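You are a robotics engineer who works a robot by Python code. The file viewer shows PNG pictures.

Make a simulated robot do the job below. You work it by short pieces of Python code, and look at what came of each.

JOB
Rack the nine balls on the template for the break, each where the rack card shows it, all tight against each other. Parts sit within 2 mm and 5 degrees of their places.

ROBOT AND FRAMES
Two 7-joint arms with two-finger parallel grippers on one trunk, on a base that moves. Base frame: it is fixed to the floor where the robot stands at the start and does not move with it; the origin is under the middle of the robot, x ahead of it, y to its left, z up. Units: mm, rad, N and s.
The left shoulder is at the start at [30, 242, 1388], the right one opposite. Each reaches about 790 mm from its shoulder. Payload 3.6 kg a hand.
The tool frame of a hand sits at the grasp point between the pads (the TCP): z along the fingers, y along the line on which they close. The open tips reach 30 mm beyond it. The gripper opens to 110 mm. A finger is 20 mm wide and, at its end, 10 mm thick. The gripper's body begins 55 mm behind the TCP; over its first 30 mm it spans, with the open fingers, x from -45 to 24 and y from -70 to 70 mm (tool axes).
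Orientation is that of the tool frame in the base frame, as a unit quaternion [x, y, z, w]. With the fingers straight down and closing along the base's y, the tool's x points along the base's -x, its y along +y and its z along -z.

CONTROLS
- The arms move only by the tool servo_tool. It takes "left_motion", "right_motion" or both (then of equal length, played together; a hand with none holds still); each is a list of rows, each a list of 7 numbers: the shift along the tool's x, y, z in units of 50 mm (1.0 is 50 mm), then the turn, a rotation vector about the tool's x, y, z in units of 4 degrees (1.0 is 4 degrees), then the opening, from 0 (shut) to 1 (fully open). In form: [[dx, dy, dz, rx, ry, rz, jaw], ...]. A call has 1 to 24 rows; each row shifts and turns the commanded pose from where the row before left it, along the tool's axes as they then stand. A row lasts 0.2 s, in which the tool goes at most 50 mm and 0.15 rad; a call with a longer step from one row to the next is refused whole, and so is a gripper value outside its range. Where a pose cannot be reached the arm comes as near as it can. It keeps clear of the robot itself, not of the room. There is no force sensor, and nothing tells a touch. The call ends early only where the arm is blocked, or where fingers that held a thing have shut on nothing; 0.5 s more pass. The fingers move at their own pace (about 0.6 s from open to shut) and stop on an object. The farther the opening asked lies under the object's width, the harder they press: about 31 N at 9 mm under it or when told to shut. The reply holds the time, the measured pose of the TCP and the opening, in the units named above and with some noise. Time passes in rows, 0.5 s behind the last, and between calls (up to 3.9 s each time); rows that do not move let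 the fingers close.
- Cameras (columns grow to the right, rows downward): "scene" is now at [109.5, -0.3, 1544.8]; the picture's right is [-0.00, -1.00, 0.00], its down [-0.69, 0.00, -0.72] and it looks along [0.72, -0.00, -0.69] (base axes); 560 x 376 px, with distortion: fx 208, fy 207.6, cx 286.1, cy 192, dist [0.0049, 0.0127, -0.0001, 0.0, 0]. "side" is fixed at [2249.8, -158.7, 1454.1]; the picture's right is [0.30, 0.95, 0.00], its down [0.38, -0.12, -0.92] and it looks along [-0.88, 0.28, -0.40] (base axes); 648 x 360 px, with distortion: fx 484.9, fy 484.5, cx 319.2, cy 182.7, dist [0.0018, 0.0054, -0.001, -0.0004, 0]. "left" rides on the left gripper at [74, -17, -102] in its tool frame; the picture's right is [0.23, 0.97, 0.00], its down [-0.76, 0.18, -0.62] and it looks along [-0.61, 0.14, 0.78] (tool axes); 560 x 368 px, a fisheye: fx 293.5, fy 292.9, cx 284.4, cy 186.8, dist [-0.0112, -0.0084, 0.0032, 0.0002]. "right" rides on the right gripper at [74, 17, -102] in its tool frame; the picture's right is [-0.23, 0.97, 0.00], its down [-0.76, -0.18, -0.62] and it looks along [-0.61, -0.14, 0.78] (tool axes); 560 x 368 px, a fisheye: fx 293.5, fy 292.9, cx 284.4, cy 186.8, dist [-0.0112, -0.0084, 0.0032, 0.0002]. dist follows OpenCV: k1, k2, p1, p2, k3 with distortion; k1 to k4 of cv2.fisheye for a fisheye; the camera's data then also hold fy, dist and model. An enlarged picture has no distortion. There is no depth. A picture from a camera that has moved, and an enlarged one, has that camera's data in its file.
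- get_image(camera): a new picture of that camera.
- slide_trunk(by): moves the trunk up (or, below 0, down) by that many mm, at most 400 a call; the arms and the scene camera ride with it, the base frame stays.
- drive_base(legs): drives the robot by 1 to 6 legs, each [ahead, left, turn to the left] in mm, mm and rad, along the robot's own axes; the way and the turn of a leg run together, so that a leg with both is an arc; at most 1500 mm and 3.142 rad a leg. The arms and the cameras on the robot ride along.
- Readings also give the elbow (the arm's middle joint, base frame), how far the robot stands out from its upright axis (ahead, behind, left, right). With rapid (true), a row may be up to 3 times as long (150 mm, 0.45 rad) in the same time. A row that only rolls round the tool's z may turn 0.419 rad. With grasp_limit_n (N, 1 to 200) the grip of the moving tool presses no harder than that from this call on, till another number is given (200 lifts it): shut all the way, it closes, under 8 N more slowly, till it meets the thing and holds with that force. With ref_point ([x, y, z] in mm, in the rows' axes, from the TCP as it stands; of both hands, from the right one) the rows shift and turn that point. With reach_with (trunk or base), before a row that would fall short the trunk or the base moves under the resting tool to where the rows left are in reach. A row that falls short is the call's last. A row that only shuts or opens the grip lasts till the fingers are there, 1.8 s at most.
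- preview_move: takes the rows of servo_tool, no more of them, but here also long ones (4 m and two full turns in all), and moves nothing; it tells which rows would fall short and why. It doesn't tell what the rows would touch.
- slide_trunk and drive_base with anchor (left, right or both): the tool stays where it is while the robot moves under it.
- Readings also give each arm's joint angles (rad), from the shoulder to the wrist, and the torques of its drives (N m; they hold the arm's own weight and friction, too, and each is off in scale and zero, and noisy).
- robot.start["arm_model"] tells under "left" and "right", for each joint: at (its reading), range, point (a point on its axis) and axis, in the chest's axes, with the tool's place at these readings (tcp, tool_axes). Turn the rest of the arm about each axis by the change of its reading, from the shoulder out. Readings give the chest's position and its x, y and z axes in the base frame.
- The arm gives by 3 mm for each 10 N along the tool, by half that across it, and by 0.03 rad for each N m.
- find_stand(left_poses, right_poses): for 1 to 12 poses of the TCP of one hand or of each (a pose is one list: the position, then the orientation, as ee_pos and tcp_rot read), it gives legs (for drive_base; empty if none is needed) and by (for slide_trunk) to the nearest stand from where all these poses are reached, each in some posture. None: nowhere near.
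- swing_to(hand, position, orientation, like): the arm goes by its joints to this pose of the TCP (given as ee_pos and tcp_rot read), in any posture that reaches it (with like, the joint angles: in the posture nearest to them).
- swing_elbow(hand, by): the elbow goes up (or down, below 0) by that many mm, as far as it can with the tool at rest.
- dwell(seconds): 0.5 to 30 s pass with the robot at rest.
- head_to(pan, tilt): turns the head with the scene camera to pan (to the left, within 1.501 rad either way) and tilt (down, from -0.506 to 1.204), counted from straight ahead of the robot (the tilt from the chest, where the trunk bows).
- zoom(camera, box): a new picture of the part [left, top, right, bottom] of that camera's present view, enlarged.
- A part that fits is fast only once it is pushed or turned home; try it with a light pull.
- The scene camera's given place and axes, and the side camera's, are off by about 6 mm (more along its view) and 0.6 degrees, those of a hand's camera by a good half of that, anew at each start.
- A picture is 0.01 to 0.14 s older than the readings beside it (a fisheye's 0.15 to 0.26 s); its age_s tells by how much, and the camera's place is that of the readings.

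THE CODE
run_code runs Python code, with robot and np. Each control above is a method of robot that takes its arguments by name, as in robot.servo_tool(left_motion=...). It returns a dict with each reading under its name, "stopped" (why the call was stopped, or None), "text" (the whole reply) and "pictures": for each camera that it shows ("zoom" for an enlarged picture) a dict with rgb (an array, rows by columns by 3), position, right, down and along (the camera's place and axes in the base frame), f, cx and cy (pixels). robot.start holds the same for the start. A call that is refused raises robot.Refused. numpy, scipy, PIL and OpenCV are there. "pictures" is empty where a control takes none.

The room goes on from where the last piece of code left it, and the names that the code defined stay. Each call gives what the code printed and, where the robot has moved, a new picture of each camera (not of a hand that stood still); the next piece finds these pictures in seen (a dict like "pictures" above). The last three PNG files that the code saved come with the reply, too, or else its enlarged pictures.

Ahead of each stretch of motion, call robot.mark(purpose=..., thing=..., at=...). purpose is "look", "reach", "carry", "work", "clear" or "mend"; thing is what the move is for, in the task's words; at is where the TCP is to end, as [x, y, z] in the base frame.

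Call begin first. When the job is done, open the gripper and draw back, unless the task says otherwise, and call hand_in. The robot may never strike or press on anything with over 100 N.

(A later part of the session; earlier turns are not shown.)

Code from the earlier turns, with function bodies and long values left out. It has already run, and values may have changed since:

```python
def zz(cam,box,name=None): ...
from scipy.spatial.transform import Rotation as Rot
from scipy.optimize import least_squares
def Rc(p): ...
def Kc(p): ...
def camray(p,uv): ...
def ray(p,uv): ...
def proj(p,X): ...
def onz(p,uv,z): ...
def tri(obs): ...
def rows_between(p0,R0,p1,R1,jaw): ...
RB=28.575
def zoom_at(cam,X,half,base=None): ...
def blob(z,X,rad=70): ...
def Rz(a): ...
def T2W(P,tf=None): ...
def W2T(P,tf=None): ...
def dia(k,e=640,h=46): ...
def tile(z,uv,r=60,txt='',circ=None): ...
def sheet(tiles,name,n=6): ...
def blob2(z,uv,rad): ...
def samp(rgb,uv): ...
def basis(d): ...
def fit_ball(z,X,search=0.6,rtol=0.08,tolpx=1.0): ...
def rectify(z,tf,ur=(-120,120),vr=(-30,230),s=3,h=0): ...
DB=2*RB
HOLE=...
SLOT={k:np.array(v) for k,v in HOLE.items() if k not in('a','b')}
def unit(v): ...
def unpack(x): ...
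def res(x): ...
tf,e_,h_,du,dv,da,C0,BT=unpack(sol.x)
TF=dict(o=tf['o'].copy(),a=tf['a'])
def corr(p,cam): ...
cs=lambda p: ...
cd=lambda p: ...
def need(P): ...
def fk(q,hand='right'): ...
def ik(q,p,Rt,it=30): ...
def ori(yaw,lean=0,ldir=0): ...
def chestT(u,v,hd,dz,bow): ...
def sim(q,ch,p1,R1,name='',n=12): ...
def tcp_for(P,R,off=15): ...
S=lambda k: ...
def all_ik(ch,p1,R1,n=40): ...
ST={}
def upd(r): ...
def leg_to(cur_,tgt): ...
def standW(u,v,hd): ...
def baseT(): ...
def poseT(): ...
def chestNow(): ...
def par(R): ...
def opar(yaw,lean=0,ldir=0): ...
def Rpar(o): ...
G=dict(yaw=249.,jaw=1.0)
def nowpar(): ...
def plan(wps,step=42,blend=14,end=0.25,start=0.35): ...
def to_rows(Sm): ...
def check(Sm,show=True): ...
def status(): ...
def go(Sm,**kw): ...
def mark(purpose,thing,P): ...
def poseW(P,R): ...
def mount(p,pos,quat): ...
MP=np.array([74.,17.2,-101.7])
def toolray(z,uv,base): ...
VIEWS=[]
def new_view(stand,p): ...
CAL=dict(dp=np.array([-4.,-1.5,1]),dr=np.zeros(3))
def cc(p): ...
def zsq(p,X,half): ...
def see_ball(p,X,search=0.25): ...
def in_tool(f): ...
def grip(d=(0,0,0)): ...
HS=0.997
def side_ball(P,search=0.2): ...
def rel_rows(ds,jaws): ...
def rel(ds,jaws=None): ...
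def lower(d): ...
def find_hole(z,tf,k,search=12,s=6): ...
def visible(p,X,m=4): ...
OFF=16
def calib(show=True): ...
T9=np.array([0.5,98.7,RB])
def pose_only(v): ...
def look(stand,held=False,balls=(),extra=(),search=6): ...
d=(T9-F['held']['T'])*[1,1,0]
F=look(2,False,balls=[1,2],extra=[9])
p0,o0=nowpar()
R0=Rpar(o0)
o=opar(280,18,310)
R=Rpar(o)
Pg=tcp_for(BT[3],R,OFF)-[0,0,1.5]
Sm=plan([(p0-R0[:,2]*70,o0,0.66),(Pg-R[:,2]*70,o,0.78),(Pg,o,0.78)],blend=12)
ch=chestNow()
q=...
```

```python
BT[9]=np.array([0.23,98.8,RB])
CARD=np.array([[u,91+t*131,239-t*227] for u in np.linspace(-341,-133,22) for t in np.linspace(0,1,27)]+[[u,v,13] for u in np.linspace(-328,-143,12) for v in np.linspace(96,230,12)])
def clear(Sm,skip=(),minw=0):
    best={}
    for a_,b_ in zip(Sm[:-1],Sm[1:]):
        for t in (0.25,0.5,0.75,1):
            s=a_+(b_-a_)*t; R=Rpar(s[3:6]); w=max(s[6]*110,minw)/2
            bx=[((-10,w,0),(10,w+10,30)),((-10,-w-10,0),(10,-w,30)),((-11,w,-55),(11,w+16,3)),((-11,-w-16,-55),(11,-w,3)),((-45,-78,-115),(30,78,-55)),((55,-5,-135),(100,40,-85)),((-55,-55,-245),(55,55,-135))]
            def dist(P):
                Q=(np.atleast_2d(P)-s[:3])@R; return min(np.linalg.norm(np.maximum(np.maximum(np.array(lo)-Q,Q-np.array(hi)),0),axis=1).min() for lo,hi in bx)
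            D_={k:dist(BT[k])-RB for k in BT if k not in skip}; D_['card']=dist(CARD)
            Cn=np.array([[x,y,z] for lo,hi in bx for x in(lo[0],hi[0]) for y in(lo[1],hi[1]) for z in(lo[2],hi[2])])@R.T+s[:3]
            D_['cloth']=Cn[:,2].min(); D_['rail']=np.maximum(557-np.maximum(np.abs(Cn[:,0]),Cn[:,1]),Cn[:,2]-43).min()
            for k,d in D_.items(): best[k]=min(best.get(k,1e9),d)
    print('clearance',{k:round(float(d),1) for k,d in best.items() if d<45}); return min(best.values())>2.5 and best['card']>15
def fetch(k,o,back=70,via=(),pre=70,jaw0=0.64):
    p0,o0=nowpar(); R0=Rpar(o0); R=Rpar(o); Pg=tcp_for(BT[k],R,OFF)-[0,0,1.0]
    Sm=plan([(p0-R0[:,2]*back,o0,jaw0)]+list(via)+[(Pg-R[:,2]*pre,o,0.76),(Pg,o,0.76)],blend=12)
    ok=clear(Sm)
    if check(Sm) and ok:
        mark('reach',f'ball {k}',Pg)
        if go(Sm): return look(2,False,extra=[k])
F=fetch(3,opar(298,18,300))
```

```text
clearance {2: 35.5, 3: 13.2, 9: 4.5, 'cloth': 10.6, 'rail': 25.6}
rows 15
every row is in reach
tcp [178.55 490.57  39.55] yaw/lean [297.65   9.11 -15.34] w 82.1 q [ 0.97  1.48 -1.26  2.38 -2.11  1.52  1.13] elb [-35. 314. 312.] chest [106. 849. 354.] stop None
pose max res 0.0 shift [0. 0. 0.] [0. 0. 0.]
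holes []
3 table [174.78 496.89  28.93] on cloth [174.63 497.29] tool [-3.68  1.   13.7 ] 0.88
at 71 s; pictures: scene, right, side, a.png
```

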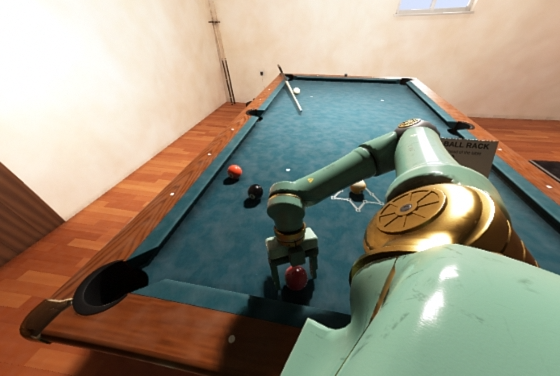

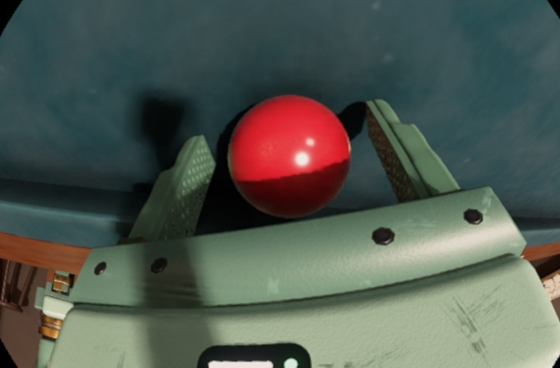

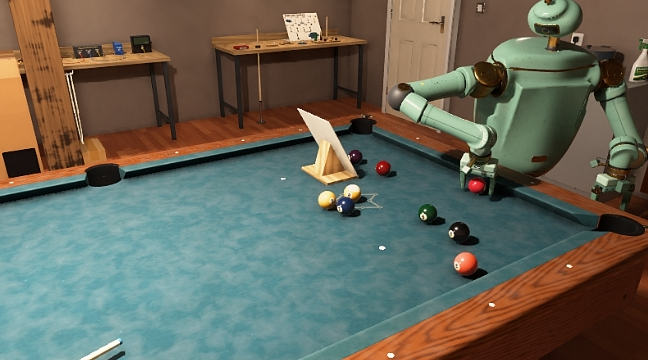

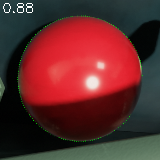

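```python
def hole(k): return np.r_[np.array(SLOT[k])*HS,RB]
def carry(k,o,out,off,via=(),hov=8,lift=80,ref=()):
    R=Rpar(o); out=np.r_[out,0]; Pp=hole(k)-R@off; p0,o0=nowpar()
    Sm=plan([(p0+[0,0,lift],o0,0)]+list(via)+[(Pp+out*8+[0,0,82],o,0),(Pp+out*4.5+[0,0,hov],o,0)],step=38,blend=10)
    ok=clear(Sm,[k],56)
    Bp=np.array([s[:3]+Rpar(s[3:6])@off for s in Sm]); Bp=np.concatenate([np.linspace(a_,b_,5) for a_,b_ in zip(Bp[:-1],Bp[1:])])
    gaps={j:round(float(np.linalg.norm(Bp-BT[j],axis=1).min()-DB),1) for j in BT if j!=k}; gaps['card']=round(float(np.linalg.norm(Bp[:,None]-CARD,axis=2).min()-RB)); print('ball gaps',{j:g for j,g in gaps.items() if g<45})
    if check(Sm) and ok and min(gaps.values())>1:
        mark('carry',f'ball {k}',Pp)
        if go(Sm): return look(2,True,balls=ref,extra=[9])
t=F[3]['tool']
if grip(t-[0,0,OFF]):
    F=carry(3,opar(270,14,55),[-1,0],np.array([0,0,OFF]),ref=[1,2])
```

```text
width 56.3 None
clearance {1: 7.8, 2: 29.2, 9: 10.5, 'card': 33.4, 'cloth': 15.7, 'rail': 30.8}
ball gaps {1: 2.8, 2: 44.8, 9: 3.0}
rows 18
every row is in reach
tcp [-29.92  50.81  50.35] yaw/lean [269.93   7.85  11.26] w 56.3 q [ 1.18  1.74 -1.59  1.1  -1.73  1.14  0.28] elb [-99. 337. 363.] chest [105. 849. 355.] stop None
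pose max res 1.8 shift [-0.02 -1.14  3.3 ] [0.06 0.04 0.1 ]
holes [2]
1 table [ 0.32 -0.35 28.57] on cloth [ 0.32 -0.35] tool [ 44.2  -33.68  29.37] 0.96
2 table [65.82 25.68 28.15] on cloth [65.52 25.61] tool [ 19.24 -98.22  15.98] 0.83
held table [-31.8   46.05  37.35] on cloth [-31.86  49.02] tool [ 0.11  0.08 16.04] 0.88
side miss [-0.92  0.5   2.28] 0.44
at 77 s; pictures: scene, right, side, a.png
```

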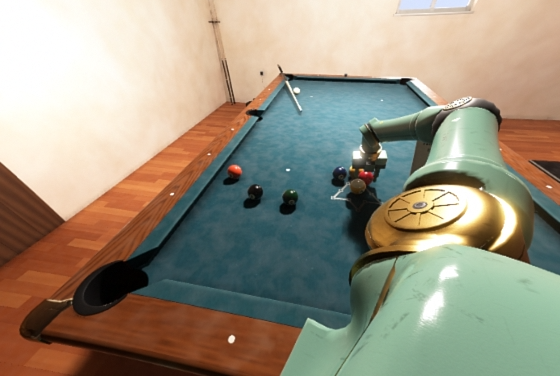

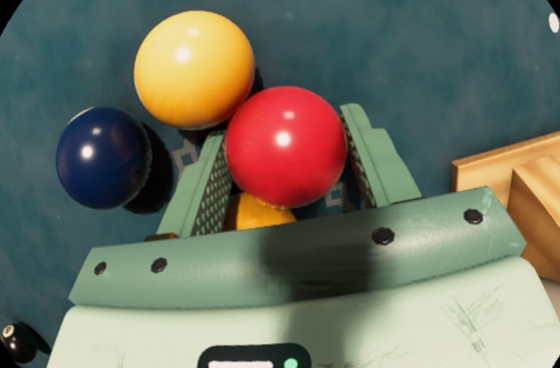

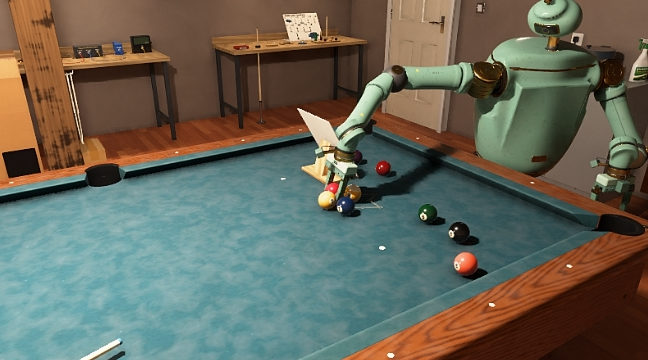

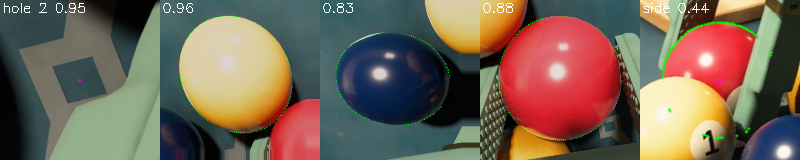

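```python
VIEWS.pop(); F=look(2,True,balls=[2],extra=[1]); print(side_ball(BT[1])['P'],side_ball(BT[9])['P'])
d=hole(3)+[-2.0,0,2.0]-F['held']['T']; print(d)
rel([d*[0,0.7,0.2],d*[0.5,0.3,0.4],d*[0.4,0,0.3],d*[0.1,0,0.1]])
F=look(2,True,balls=[2],extra=[1]); print(side_ball(BT[1])['P'],side_ball(BT[9])['P'])
```

```text
pose max res 1.9 shift [ 0.03 -1.31  3.4 ] [0.04 0.03 0.  ]
holes [2]
2 table [65.88 25.68 28.17] on cloth [65.61 25.61] tool [ 19.24 -98.22  15.98] 0.84
1 table [ 0.43 -0.46 28.63] on cloth [ 0.45 -0.46] tool [ 44.21 -33.68  29.37] 0.96
held table [-31.75  45.88  37.46] on cloth [-31.83  48.9 ] tool [ 0.11  0.08 16.04] 0.88
side miss [-0.99  0.42  2.3 ] 0.44
[ 0.23 -0.12 28.58] [ 0.61 98.92 28.58]
[ 1.26  3.46 -6.88]
tcp [-29.95  55.05  44.95] yaw/lean [269.93   7.85  11.26] w 56.3 q [ 1.17  1.74 -1.6   1.12 -1.72  1.11  0.31] elb [-99. 337. 363.] chest [105. 849. 355.] stop None
pose max res 3.0 shift [-1.01  0.58 -0.42] [ 0.16  0.08 -0.07]
holes [2, 5]
2 table [67.53 25.84 26.76] on cloth [66.18 25.57] tool [ 25.28 -98.92   9.75] 0.83
1 table [-0.12  0.07 28.57] on cloth [-0.12  0.07] tool [ 50.01 -31.96  21.93] 0.96
held table [-31.73  50.59  28.89] on cloth [-31.74  50.7 ] tool [ 0.11  0.07 15.95] 0.85
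side miss [ 0.4   0.04 -0.66] 0.47
[-0.    0.14 28.58] [ 0.61 99.09 28.58]
at 78 s; pictures: scene, right, side, a.png
```

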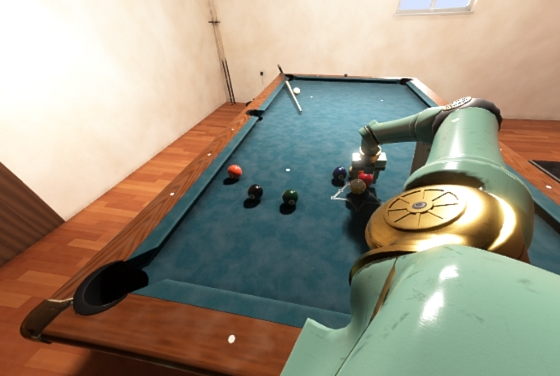

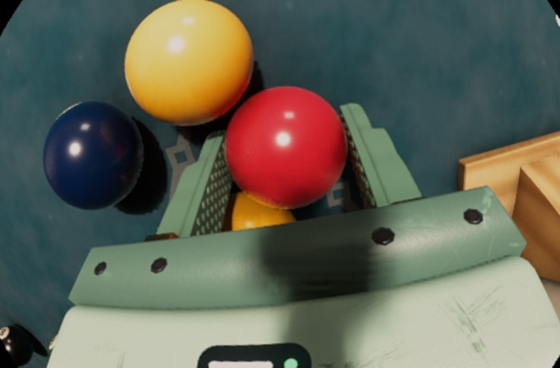

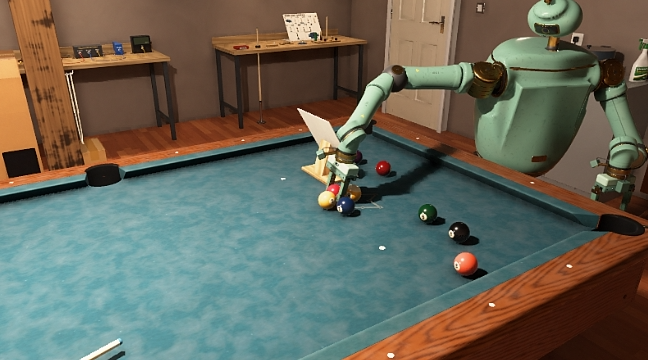

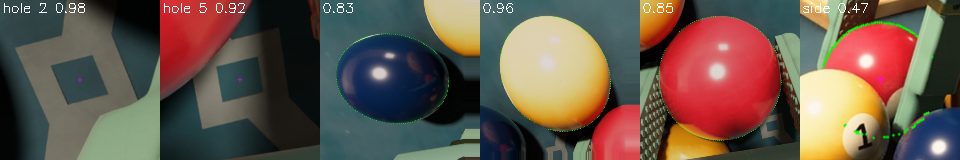

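```python
def nudge(d):
    d=np.array(d,float); return rel([d*[0.55,0.55,0.3],d*[0.33,0.33,0.4],d*[0.12,0.12,0.3]])
nudge([2.6,-1.3,0])
F=look(2,True,balls=[1],extra=[2]); print(side_ball(BT[1])['P'],side_ball(BT[9])['P'])
```

```text
tcp [-27.76  55.1   44.95] yaw/lean [270.09   7.83  11.27] w 56.3 q [ 1.17  1.74 -1.6   1.12 -1.72  1.12  0.3 ] elb [-99. 337. 363.] chest [105. 849. 355.] stop None
pose max res 1.1 shift [-2.2  -0.85  0.42] [-0.01  0.   -0.05]
holes [2, 5]
1 table [-0.08 -0.08 28.68] on cloth [-0.06 -0.08] tool [ 49.7  -30.85  21.93] 0.96
2 table [67.51 25.82 26.9 ] on cloth [66.27 25.56] tool [ 24.93 -97.76   9.65] 0.81
held table [-30.65  50.09  29.06] on cloth [-30.65  50.25] tool [ 0.11  0.07 15.95] 0.84
side miss [ 0.29 -0.08 -0.62] 0.46
[ 0.01  0.14 28.58] [ 0.59 99.21 28.58]
at 79 s; pictures: scene, side, a.png
```

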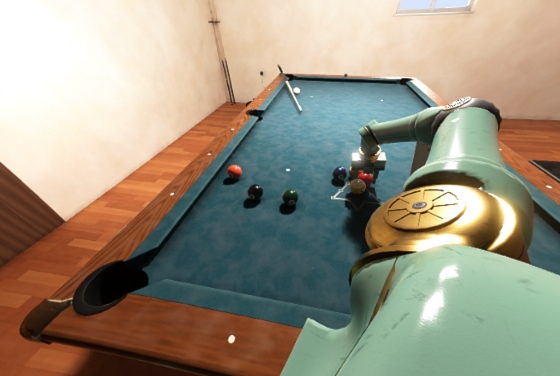

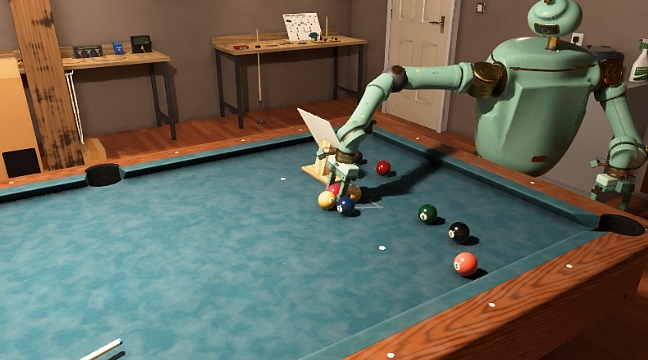

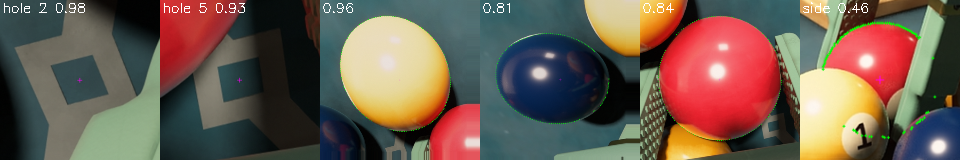

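```python
nudge([1.3,-0.5,0.4])
F=look(2,True,balls=[1],extra=[2]); print(side_ball(BT[1])['P'],side_ball(BT[9])['P'])
```

```text
tcp [-28.02  54.13  46.65] yaw/lean [270.09   7.83  11.27] w 56.3 q [ 1.17  1.73 -1.59  1.11 -1.73  1.12  0.3 ] elb [-95. 331. 363.] chest [105. 849. 355.] stop None
pose max res 0.6 shift [-0.56 -0.71 -0.35] [ 0.05  0.05 -0.1 ]
holes [2, 5]
1 table [ 0.   -0.2  28.64] on cloth [ 0.02 -0.2 ] tool [ 48.49 -29.44  22.71] 0.97
2 table [67.43 25.91 26.83] on cloth [66.18 25.63] tool [ 23.53 -96.2   10.43] 0.82
held table [-29.07  48.91  29.83] on cloth [-29.08  49.34] tool [ 0.09  0.07 15.96] 0.86
side miss [ 0.17  0.19 -0.09] 0.41
[ 0.35 -0.29 28.58] [ 0.62 99.39 28.58]
at 80 s; pictures: scene, side, a.png
```

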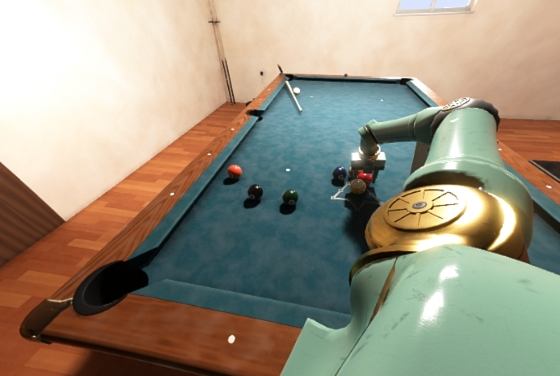

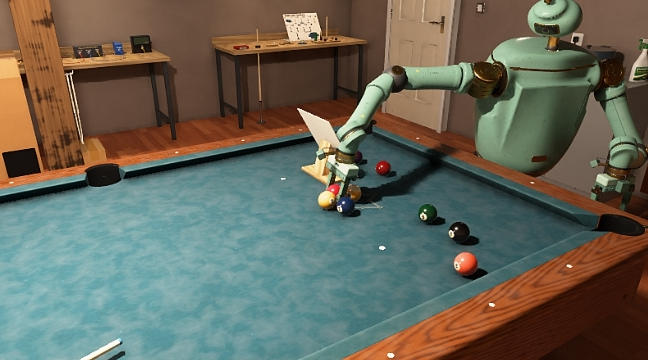

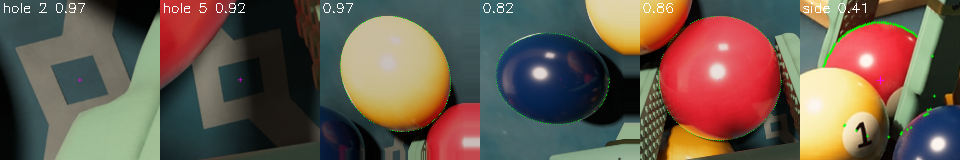

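```python
def release(k,d=None):
    if d is not None: return rel([np.array(d)*[0.8,0.8,0.4],np.array(d)*[0.2,0.2,0.6],[0,0,0],[0,0,0]],[0,0,0,0.62])
    mark('clear',f'ball {k}',poseT()[0]+[0,0,60]); return rel([[0,0,0]],[0.62])
release(3,[0.2,0.2,-0.9]); BT[3]=hole(3)
F=look(2,False,balls=[1],extra=[2,3]); print(side_ball(BT[1])['P'],side_ball(BT[9])['P'])
```

```text
tcp [-26.42  53.5   43.65] yaw/lean [270.02   7.68  11.3 ] w 68.3 q [ 1.17  1.73 -1.59  1.11 -1.72  1.12  0.3 ] elb [-94. 332. 362.] chest [105. 849. 355.] stop None
pose max res 0.9 shift [-1.31 -0.48 -1.53] [ 0.    0.02 -0.02]
holes [5]
1 table [ 0.01 -0.16 28.6 ] on cloth [ 0.01 -0.16] tool [ 48.6  -28.73  21.36] 0.96
2 table [65.89 25.54 28.2 ] on cloth [65.62 25.48] tool [ 24.15 -93.73   8.01] 0.80
3 table [-28.53  49.24  28.7 ] on cloth [-28.53  49.28] tool [-0.21  0.22 15.52] 0.93
[ 0.13  0.01 28.58] [ 0.2  98.34 28.58]
at 81 s; pictures: scene, right, side, a.png
```

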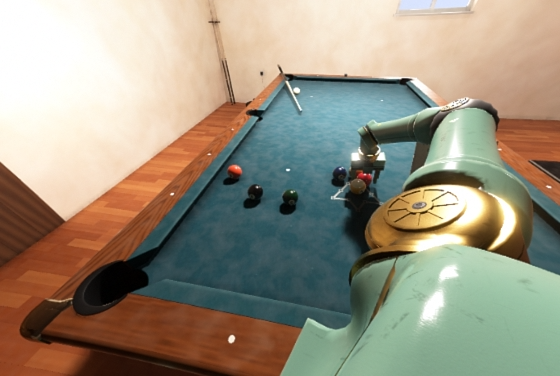

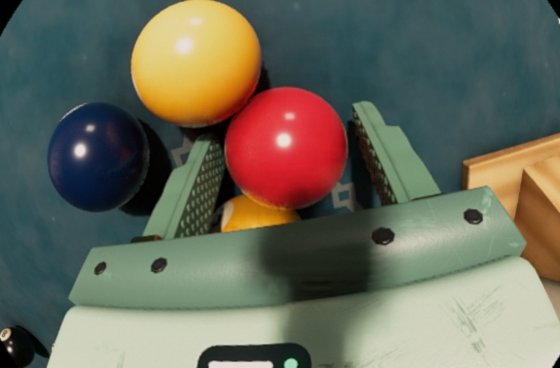

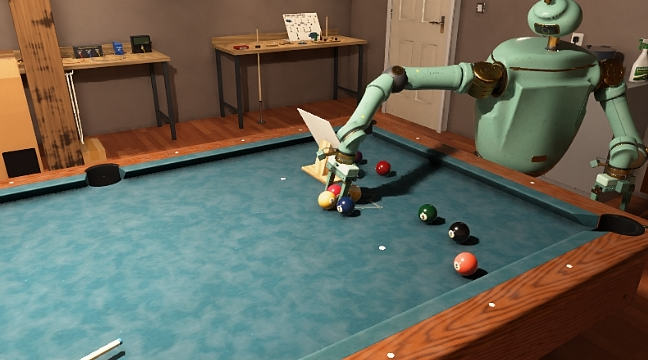

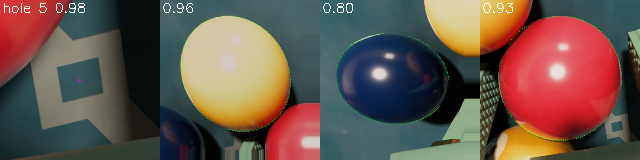

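```python
F=fetch(5,opar(312,50,132),via=[([330,110,135],opar(300,38,125),0.76)],pre=50)
print(side_ball(BT[9])['P'])
```

```text
clearance {1: 11.8, 2: 18.7, 3: 5.6, 5: 13.2, 8: 26.5, 9: 8.4, 'cloth': 10.9, 'rail': 16.7}
rows 16
every row is in reach
tcp [482.3  101.62  38.35] yaw/lean [312.17 -33.42  37.33] w 84.5 q [ 1.25  0.85 -1.2   0.86 -2.63  0.67  0.69] elb [139. 344. 245.] chest [105. 849. 355.] stop None
pose max res 0.0 shift [0. 0. 0.] [0. 0. 0.]
holes []
5 table [491.19  91.42  29.51] on cloth [491.5   91.25] tool [ 0.8  -0.04 14.39] 0.99
[ 0.18 98.95 28.58]
at 85 s; pictures: scene, right, side, a.png
```

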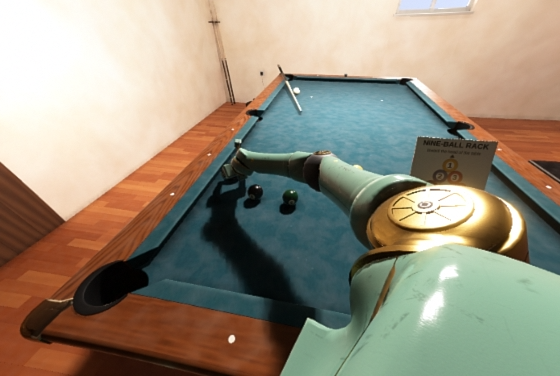

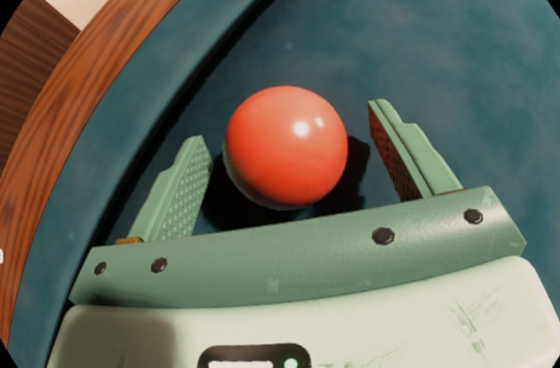

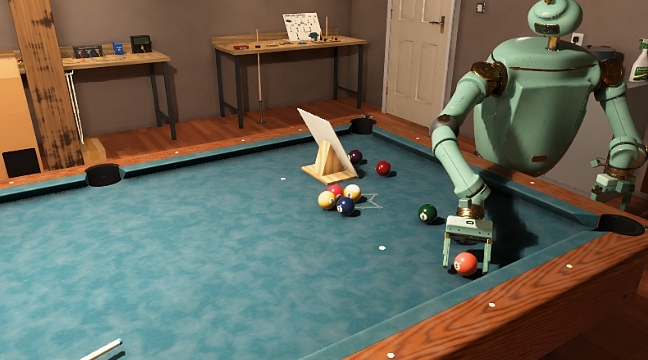

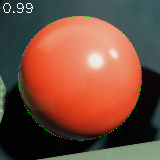

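```python
def carry(k,o,outdeg,off,via=(),hov=7,lift=80,ref=(),extra=(9,)):
    R=Rpar(o); out=np.array([np.cos(np.radians(outdeg)),np.sin(np.radians(outdeg)),0]); G['out']=out; Pp=hole(k)-R@off; p0,o0=nowpar()
    Sm=plan([(p0+[0,0,lift],o0,0)]+list(via)+[(Pp+out*10+[0,0,82],o,0),(Pp+out*6+[0,0,hov],o,0)],step=38,blend=10,end=0.15)
    ok=clear(Sm,[k],56)
    Bp=np.array([s[:3]+Rpar(s[3:6])@off for s in Sm]); Bp=np.concatenate([np.linspace(a_,b_,5) for a_,b_ in zip(Bp[:-1],Bp[1:])])
    gaps={j:round(float(np.linalg.norm(Bp-BT[j],axis=1).min()-DB),1) for j in BT if j!=k}; gaps['card']=round(float(np.linalg.norm(Bp[:,None]-CARD,axis=2).min()-RB)); print('ball gaps',{j:g for j,g in gaps.items() if g<45})
    print('at release:',end=' '); ok=clear(np.array([np.r_[Pp,o,0.62]]*2),[k]) and ok
    if check(Sm) and ok and min(gaps.values())>1:
        mark('carry',f'ball {k}',Pp)
        if go(Sm): print('planned',hole(k)+out*6+[0,0,hov]); return look(2,True,balls=ref,extra=extra)
off=F[5]['tool']*[1,0,1]
if grip():
    F=carry(5,opar(330,17,345),150,off,ref=[1,2,3],lift=70)
```

```text
width 56.2 None
clearance {3: 16.8, 8: 32.1, 9: 16.1, 'card': 43.3, 'cloth': 15.2, 'rail': 26.9}
ball gaps {3: 5.5, 9: 5.7}
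at release: clearance {2: 41.7, 3: 9.2, 9: 8.9, 'cloth': 7.7}
rows 20
every row is in reach
tcp [-59.99 100.89  46.65] yaw/lean [330.07  16.2   -4.42] w 56.2 q [ 1.19  1.72 -1.61  1.08 -1.82  1.5  -0.95] elb [-97. 332. 359.] chest [106. 848. 353.] stop None
planned [-62.17 101.69  35.58]
pose max res 0.6 shift [-1.37 -0.62  0.68] [0.01 0.02 0.01]
holes [6, 'a']
3 table [-28.42  49.36  28.57] on cloth [-28.42  49.36] tool [55.24 27.91  4.99] 0.77
9 table [ 0.2  98.8  28.48] on cloth [ 0.22 98.75] tool [ 54.75 -29.07   0.87] 0.90
held table [-61.88 100.69  34.24] on cloth [-66.85 104.12] tool [ 0.91  0.08 12.82] 0.58
side miss [ 0.15  0.19 -0.03] 0.46
at 91 s; pictures: scene, right, side, a.png
```

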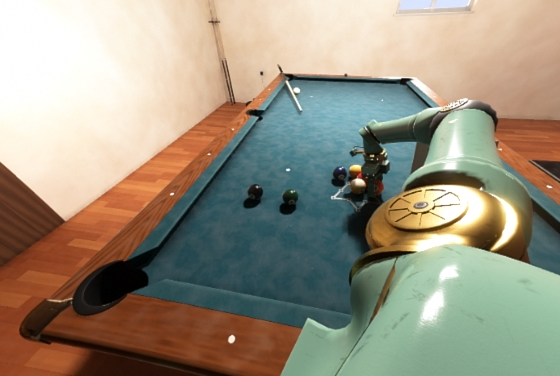

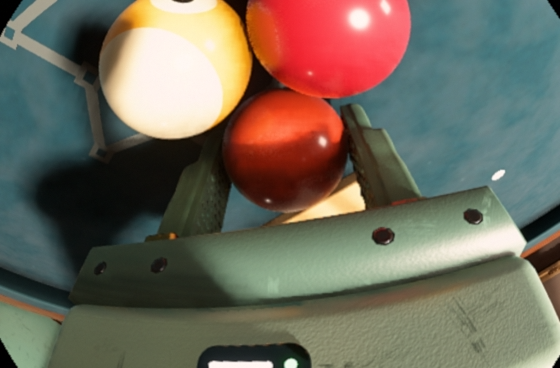

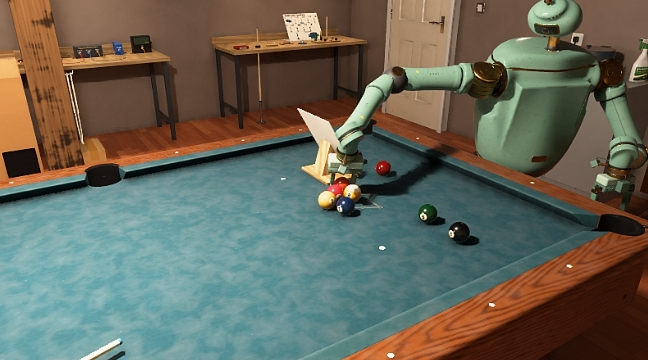

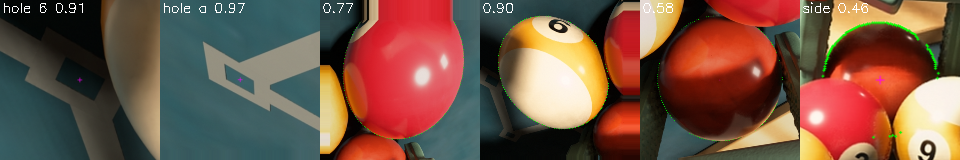

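```python
d=hole(5)+G['out']*0.8+[0,0,1.0]-F['held']['T']; print(d)
rel([d*0.45,d*0.3,d*0.17,d*0.08,d*0])
F=look(2,True,balls=[3],extra=[9])
```

```text
[ 4.21 -1.6  -4.67]
tcp [-54.47  99.44  42.15] yaw/lean [330.07  16.2   -4.42] w 56.2 q [ 1.19  1.7  -1.62  1.06 -1.81  1.5  -0.95] elb [-88. 328. 356.] chest [106. 848. 353.] stop None
pose max res 1.5 shift [-0.21 -0.39 -1.12] [ 0.11  0.02 -0.03]
holes [6, 8, 'a']
3 table [-28.36  49.4   28.65] on cloth [-28.4  49.4] tool [49.24 27.92  0.77] 0.80
9 table [ 0.24 98.9  28.61] on cloth [ 0.23 98.93] tool [ 48.61 -29.09  -3.35] 0.91
held table [-57.89  98.11  28.8 ] on cloth [-58.09  98.24] tool [ 0.98  0.11 12.7 ] 0.44
side miss [-0.35  0.31  1.04] 0.51
at 92 s; pictures: scene, right, side, a.png
```

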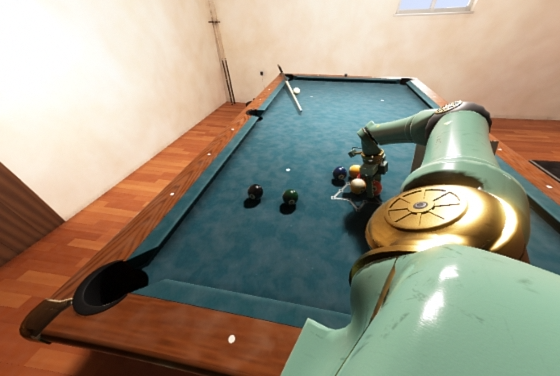

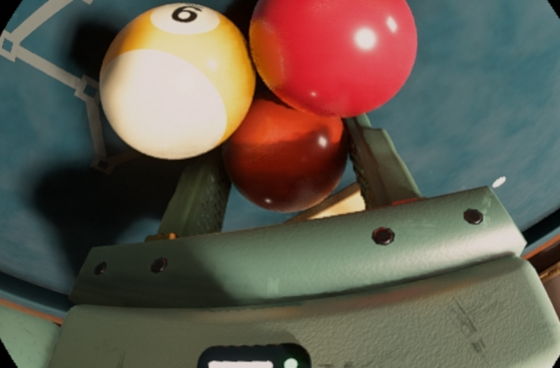

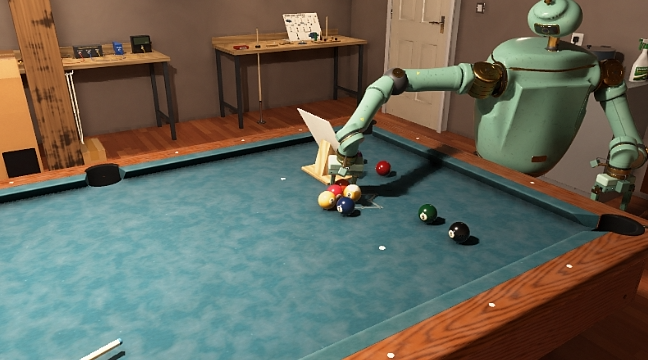

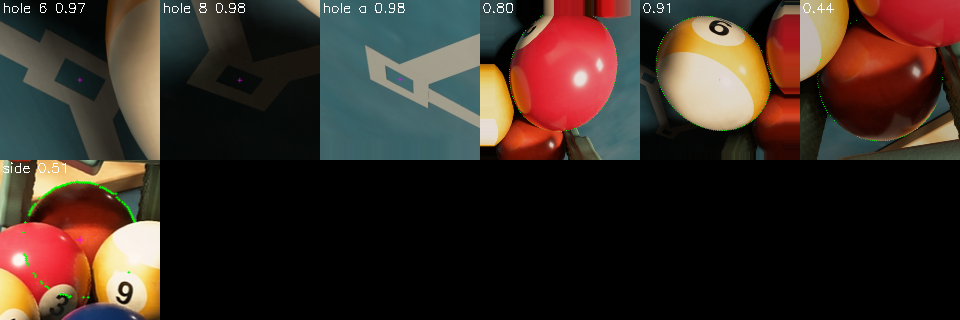

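```python
release(5); BT[5]=hole(5)
F=look(2,False,balls=[3],extra=[9,5])
```

```text
tcp [-54.36  99.1   41.65] yaw/lean [330.07  16.2   -4.42] w 68.3 q [ 1.19  1.7  -1.62  1.05 -1.81  1.5  -0.95] elb [-90. 324. 352.] chest [106. 848. 353.] stop None
pose max res 0.9 shift [-1.49  0.95 -0.52] [ 0.06  0.02 -0.04]
holes [6, 8, 'a']
3 table [-28.38  49.37  28.82] on cloth [-28.51  49.39] tool [48.68 27.93  0.39] 0.79
9 table [ 0.55 98.87 28.72] on cloth [ 0.51 98.96] tool [ 48.33 -29.25  -3.8 ] 0.90
5 table [-58.14  99.57  27.89] on cloth [-57.54  99.15] tool [-0.2  -1.14 13.53] 0.47
at 92 s; pictures: scene, right, side, a.png
```

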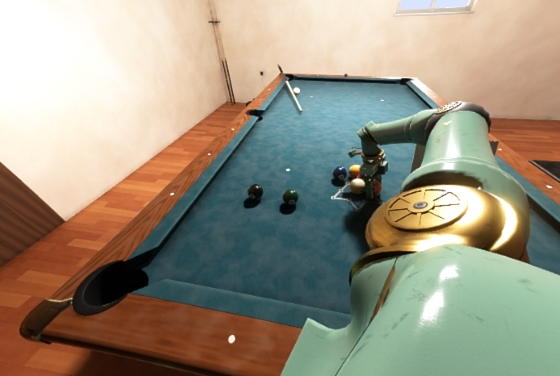

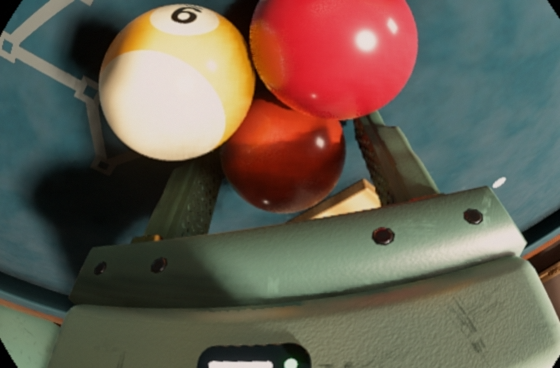

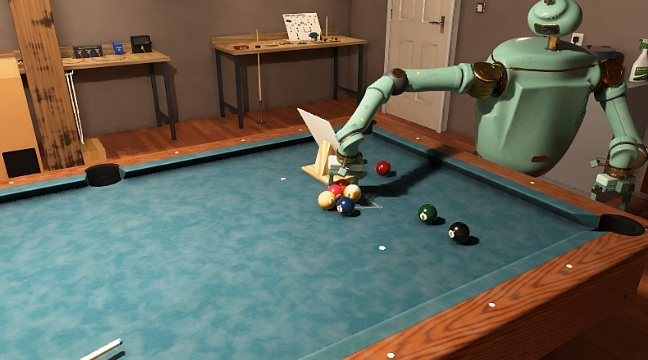

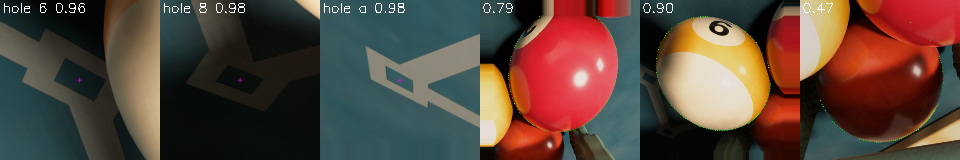

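```python
BT[9]=np.array([0.5,98.9,RB])
o=opar(285,14,310); p0,o0=nowpar(); R=Rpar(o); Pg=tcp_for(BT[7],R,OFF)
via=[([-50,230,112],opar(305,14,330),0.76)]
Sm=plan([(p0-Rpar(o0)[:,2]*72,o0,0.64)]+via+[(Pg-R[:,2]*70,o,0.76),(Pg,o,0.76)],blend=12)
q=np.array(ST['right_joint angles']); ch=chestNow()
for s in Sm[3::3]: q=sim(q,ch,s[:3],Rpar(s[3:6]),n=4)
if q[1]<2.5: F=fetch(7,o,via=via,back=72)
```

```text
[ 1.2   1.87 -1.42  1.32 -1.98  1.72 -0.81] err 0.000 elb [-123.  348.  389.] minz 364 wr [ 12. 110. 294.] ext 509
           [ 1.33  2.18 -1.58  1.85 -1.94  1.62 -0.21] err 0.000 elb [-191.  411.  418.] minz 399 wr [-18. 214. 296.] ext 409
           [ 1.43  2.39 -1.81  2.03 -1.95  1.5   0.09] err 0.000 elb [-233.  470.  417.] minz 417 wr [-77. 277. 267.] ext 366
clearance {3: 10.2, 5: 4.9, 7: 13.1, 9: 10.1, 'card': 21.4, 'cloth': 6.5}
rows 11
every row is in reach
tcp [-112.28  320.58   42.85] yaw/lean [285.33   9.15 -10.51] w 84.2 q [ 1.57  2.37 -1.97  2.   -2.06  1.48  0.12] elb [-242.  470.  384.] chest [104. 849. 355.] stop None
pose max res 0.0 shift [0. 0. 0.] [0. 0. 0.]
holes []
7 table [-115.24  324.     29.49] on cloth [-115.44  324.85] tool [-1.26  0.74 14.82] 0.88
at 95 s; pictures: scene, right, side, a.png
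```

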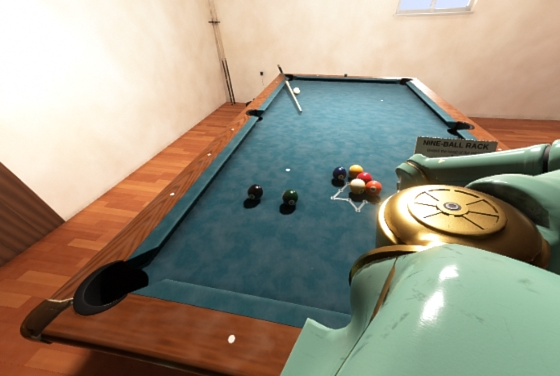

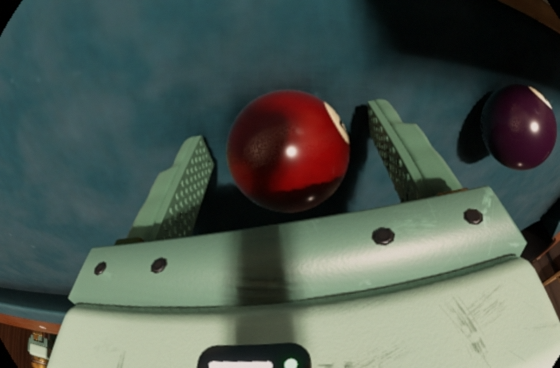

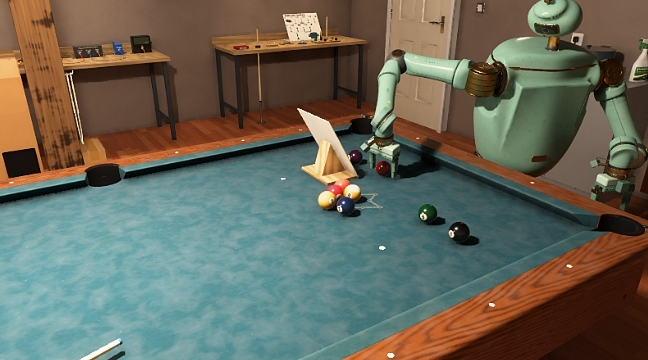

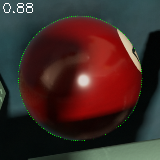

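```python
def carry(k,o,outdeg,off,via=(),hov=7,lift=(0,0,80),ref=(),extra=(9,),app=(10,82)):
    R=Rpar(o); out=np.array([np.cos(np.radians(outdeg)),np.sin(np.radians(outdeg)),0]); G['out']=out; Pp=hole(k)-R@off; p0,o0=nowpar()
    Sm=plan([(p0+lift,o0,0)]+list(via)+[(Pp+out*app[0]+[0,0,app[1]],o,0),(Pp+out*6+[0,0,hov],o,0)],step=38,blend=10,end=0.15)
    ok=clear(Sm,[k],56)
    Bp=np.array([s[:3]+Rpar(s[3:6])@off for s in Sm]); Bp=np.concatenate([np.linspace(a_,b_,5) for a_,b_ in zip(Bp[:-1],Bp[1:])])
    gaps={j:round(float(np.linalg.norm(Bp-BT[j],axis=1).min()-DB),1) for j in BT if j!=k}; gaps['card']=round(float(np.linalg.norm(Bp[:,None]-CARD,axis=2).min()-RB)); print('ball gaps',{j:g for j,g in gaps.items() if g<45})
    print('at release:',end=' '); ok=clear(np.array([np.r_[Pp,o,0.62]]*2),[k]) and ok
    if check(Sm) and ok and min(gaps.values())>1:
        mark('carry',f'ball {k}',Pp)
        if go(Sm): print('planned',hole(k)+out*6+[0,0,hov]); return look(2,True,balls=ref,extra=extra)
def bring(k,F,ref,extra=(9,),outb=0.7,up=1.2):
    d=hole(k)+G['out']*outb+[0,0,up]-F['held']['T']; print(d)
    rel([d*0.45,d*0.3,d*0.17,d*0.08,d*0]); return look(2,True,balls=ref,extra=extra)
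off=F[7]['tool']*[1,0,1]
if grip():
    F=carry(7,opar(270,14,70),90,off,ref=[5,3],lift=(12,0,30),via=[([-35,280,75],opar(275,10,30),0)],app=(40,22))
```

```text
width 56.2 None
clearance {5: 12.7, 9: 12.6, 'card': 32.7, 'cloth': 12.9}
ball gaps {5: 5.5, 9: 5.5}
at release: clearance {5: 8.5, 9: 8.6, 'card': 32.5, 'cloth': 8.2}
rows 8
every row is in reach
tcp [-27.15 155.43  50.65] yaw/lean [269.6    4.62  13.23] w 56.2 q [ 1.79  2.1  -1.94  1.72 -2.25  1.33  0.57] elb [-192.  400.  340.] chest [104. 848. 355.] stop None
planned [-28.49 154.03  35.58]
pose max res 0.4 shift [-0.83 -0.06 -0.68] [-0.02 -0.04  0.07]
holes [4, 6, 'a', 'b']
5 table [-56.91  98.8   28.69] on cloth [-56.93  98.79] tool [50.16 26.39 36.61] 0.78
9 table [ 0.53 98.87 28.54] on cloth [ 0.52 98.88] tool [ 49.99 -30.87  32.12] 0.96
held table [-28.81 153.66  36.92] on cloth [-28.4  156.35] tool [-1.41  0.08 13.91] 0.79
side miss [0.3  0.72 0.46] 0.42
at 99 s; pictures: scene, right, side, a.png
```

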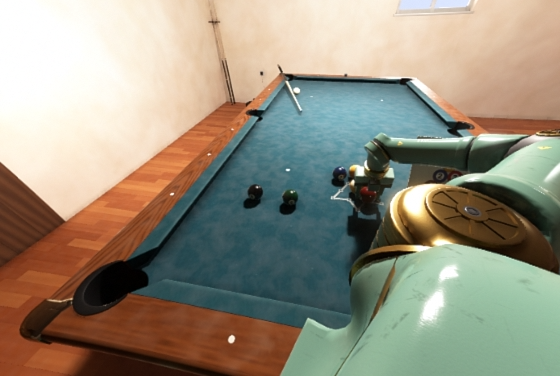

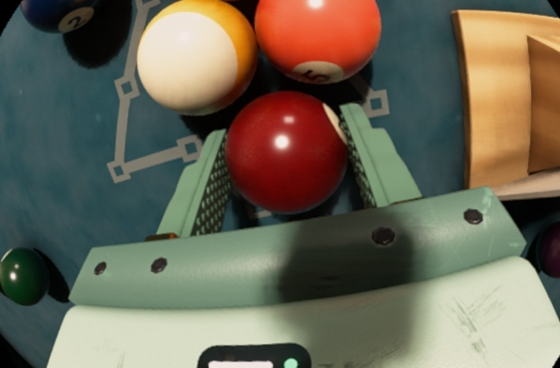

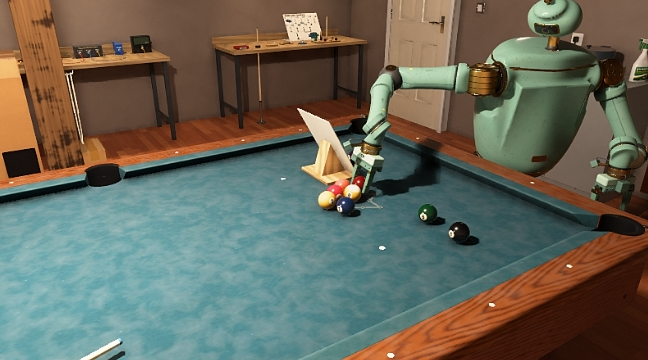

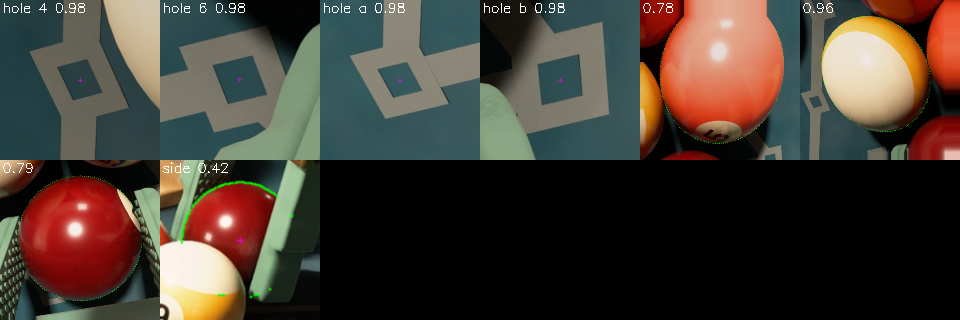

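```python
F=bring(7,F,[5],up=0.8)
```

```text
[ 0.32 -4.92 -7.54]
tcp [-25.59 151.51  43.65] yaw/lean [269.53   4.64  13.24] w 56.2 q [ 1.8   2.08 -1.97  1.7  -2.24  1.3   0.58] elb [-189.  397.  338.] chest [104. 848. 355.] stop None
pose max res 2.3 shift [ 0.14 -0.21 -0.68] [ 0.05 -0.01 -0.05]
holes [4, 6, 8, 'a', 'b']
5 table [-56.88  98.84  28.6 ] on cloth [-56.89  98.84] tool [46.95 28.19 27.98] 0.84
9 table [ 0.54 98.9  28.49] on cloth [ 0.52 98.91] tool [ 46.96 -29.05  23.44] 0.93
held table [-27.81 148.71  29.01] on cloth [-27.79 148.85] tool [-1.47  0.07 13.95] 0.73
side miss [ 0.51  0.18 -0.66] 0.39
at 100 s; pictures: scene, right, side, a.png
```

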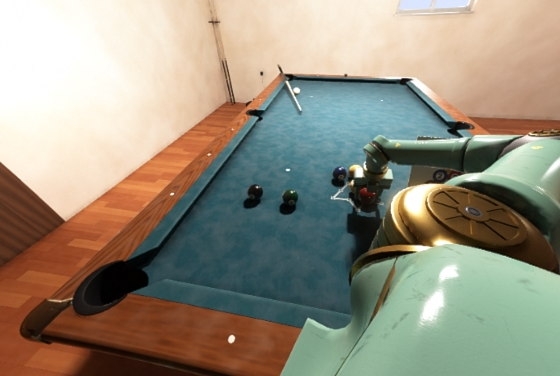

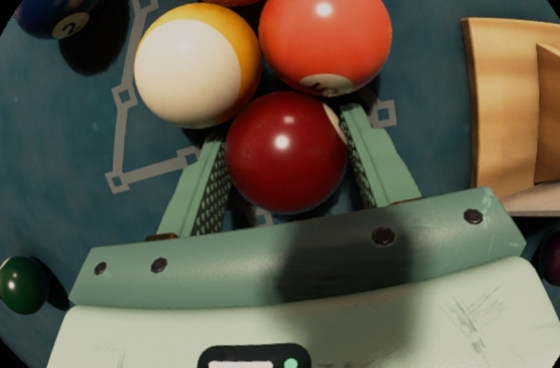

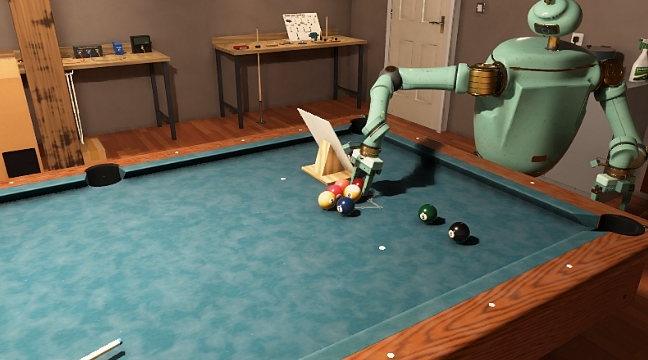

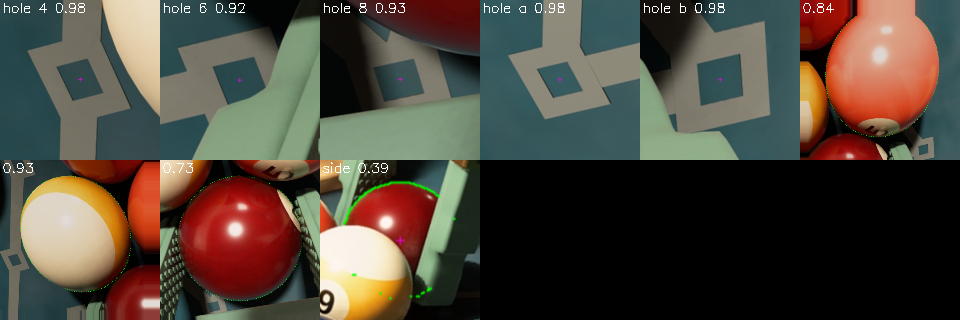

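```python
def seat(k,ref,extra=(9,)):
    release(k); BT[k]=hole(k); F=look(2,False,balls=ref,extra=list(extra)+[k])
    ok=k in F and np.linalg.norm(F[k]['P'][:2]-hole(k)[:2])<1.0
    if 9 in F and F[9]['frac']>0.5: BT[9]=F[9]['P'].copy(); ok=ok and np.linalg.norm(BT[9]-hole(9))<1.6
    print('seated',ok); return ok
if seat(7,[5]): F=fetch(6,opar(235,6,70))
```

```text
tcp [-27.24 151.53  44.15] yaw/lean [269.53   4.64  13.24] w 68.0 q [ 1.8   2.08 -1.97  1.69 -2.24  1.3   0.57] elb [-185.  397.  338.] chest [104. 848. 355.] stop None
pose max res 0.4 shift [-0.31 -0.67  0.1 ] [-0.01  0.01 -0.02]
holes [4, 'a']
5 table [-57.05  98.67  28.53] on cloth [-57.04  98.68] tool [46.29 28.83 28.15] 0.82
9 table [ 0.76 98.58 28.39] on cloth [ 0.72 98.59] tool [ 46.44 -28.81  23.66] 0.94
7 table [-28.72 148.28  28.51] on cloth [-28.72 148.25] tool [-1.98  1.41 14.69] 0.79
seated True
clearance {5: 10.2, 6: 13.2, 7: 5.6, 9: 9.7, 'card': 32.9, 'cloth': 11.2}
rows 11
every row is in reach
tcp [239.19 207.78  41.55] yaw/lean [235.3    2.11   5.54] w 83.3 q [ 1.64  1.44 -1.78  1.61 -2.13  1.45  1.6 ] elb [-14. 307. 335.] chest [104. 849. 355.] stop None
pose max res 0.0 shift [0. 0. 0.] [0. 0. 0.]
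holes []
6 table [239.04 206.04  29.6 ] on cloth [239.46 206.35] tool [ 0.01 -1.35 12.7 ] 0.93
at 103 s; pictures: scene, right, side, a.png
```

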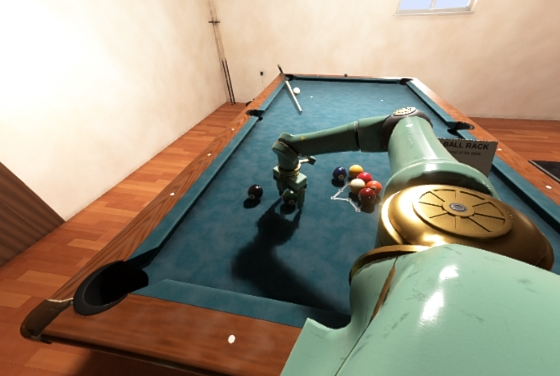

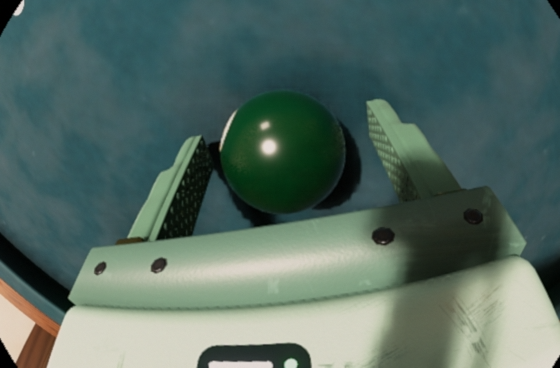

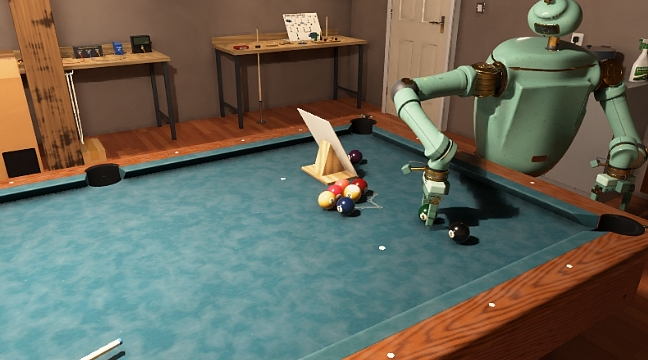

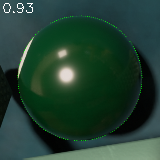

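```python
off=F[6]['tool']*[1,0,1]-[0,0,1]
if grip():
    F=carry(6,opar(210,13,30),30,off,ref=[7],lift=(0,0,32),app=(40,22))
```

```text
width 56.2 None
clearance {7: 13.8, 9: 13.2, 'cloth': 14.6}
ball gaps {7: 5.5, 9: 5.2}
at release: clearance {7: 9.9, 9: 9.3, 'cloth': 8.5}
rows 8
every row is in reach
tcp [ 38.07 151.02  46.95] yaw/lean [210.1   11.35   6.05] w 56.2 q [ 1.69  1.83 -1.88  1.59 -2.2   1.51  1.64] elb [-128.  346.  348.] chest [104. 848. 355.] stop None
planned [ 33.69 151.03  35.58]
pose max res 0.9 shift [-0.19 -1.59 -0.36] [ 0.08 -0.01 -0.05]
holes [2, 4, 8]
7 table [-28.25 147.98  28.62] on cloth [-28.26 147.98] tool [52.2  30.79 30.93] 0.72
9 table [ 0.74 98.58 28.58] on cloth [ 0.74 98.58] tool [ 51.82 -26.48  30.48] 0.94
held table [ 34.69 148.73  35.26] on cloth [ 36.98 149.15] tool [ 0.22  0.08 11.95] 0.91
side miss [-0.13  0.07  0.32] 0.76
at 107 s; pictures: scene, right, side, a.png
```

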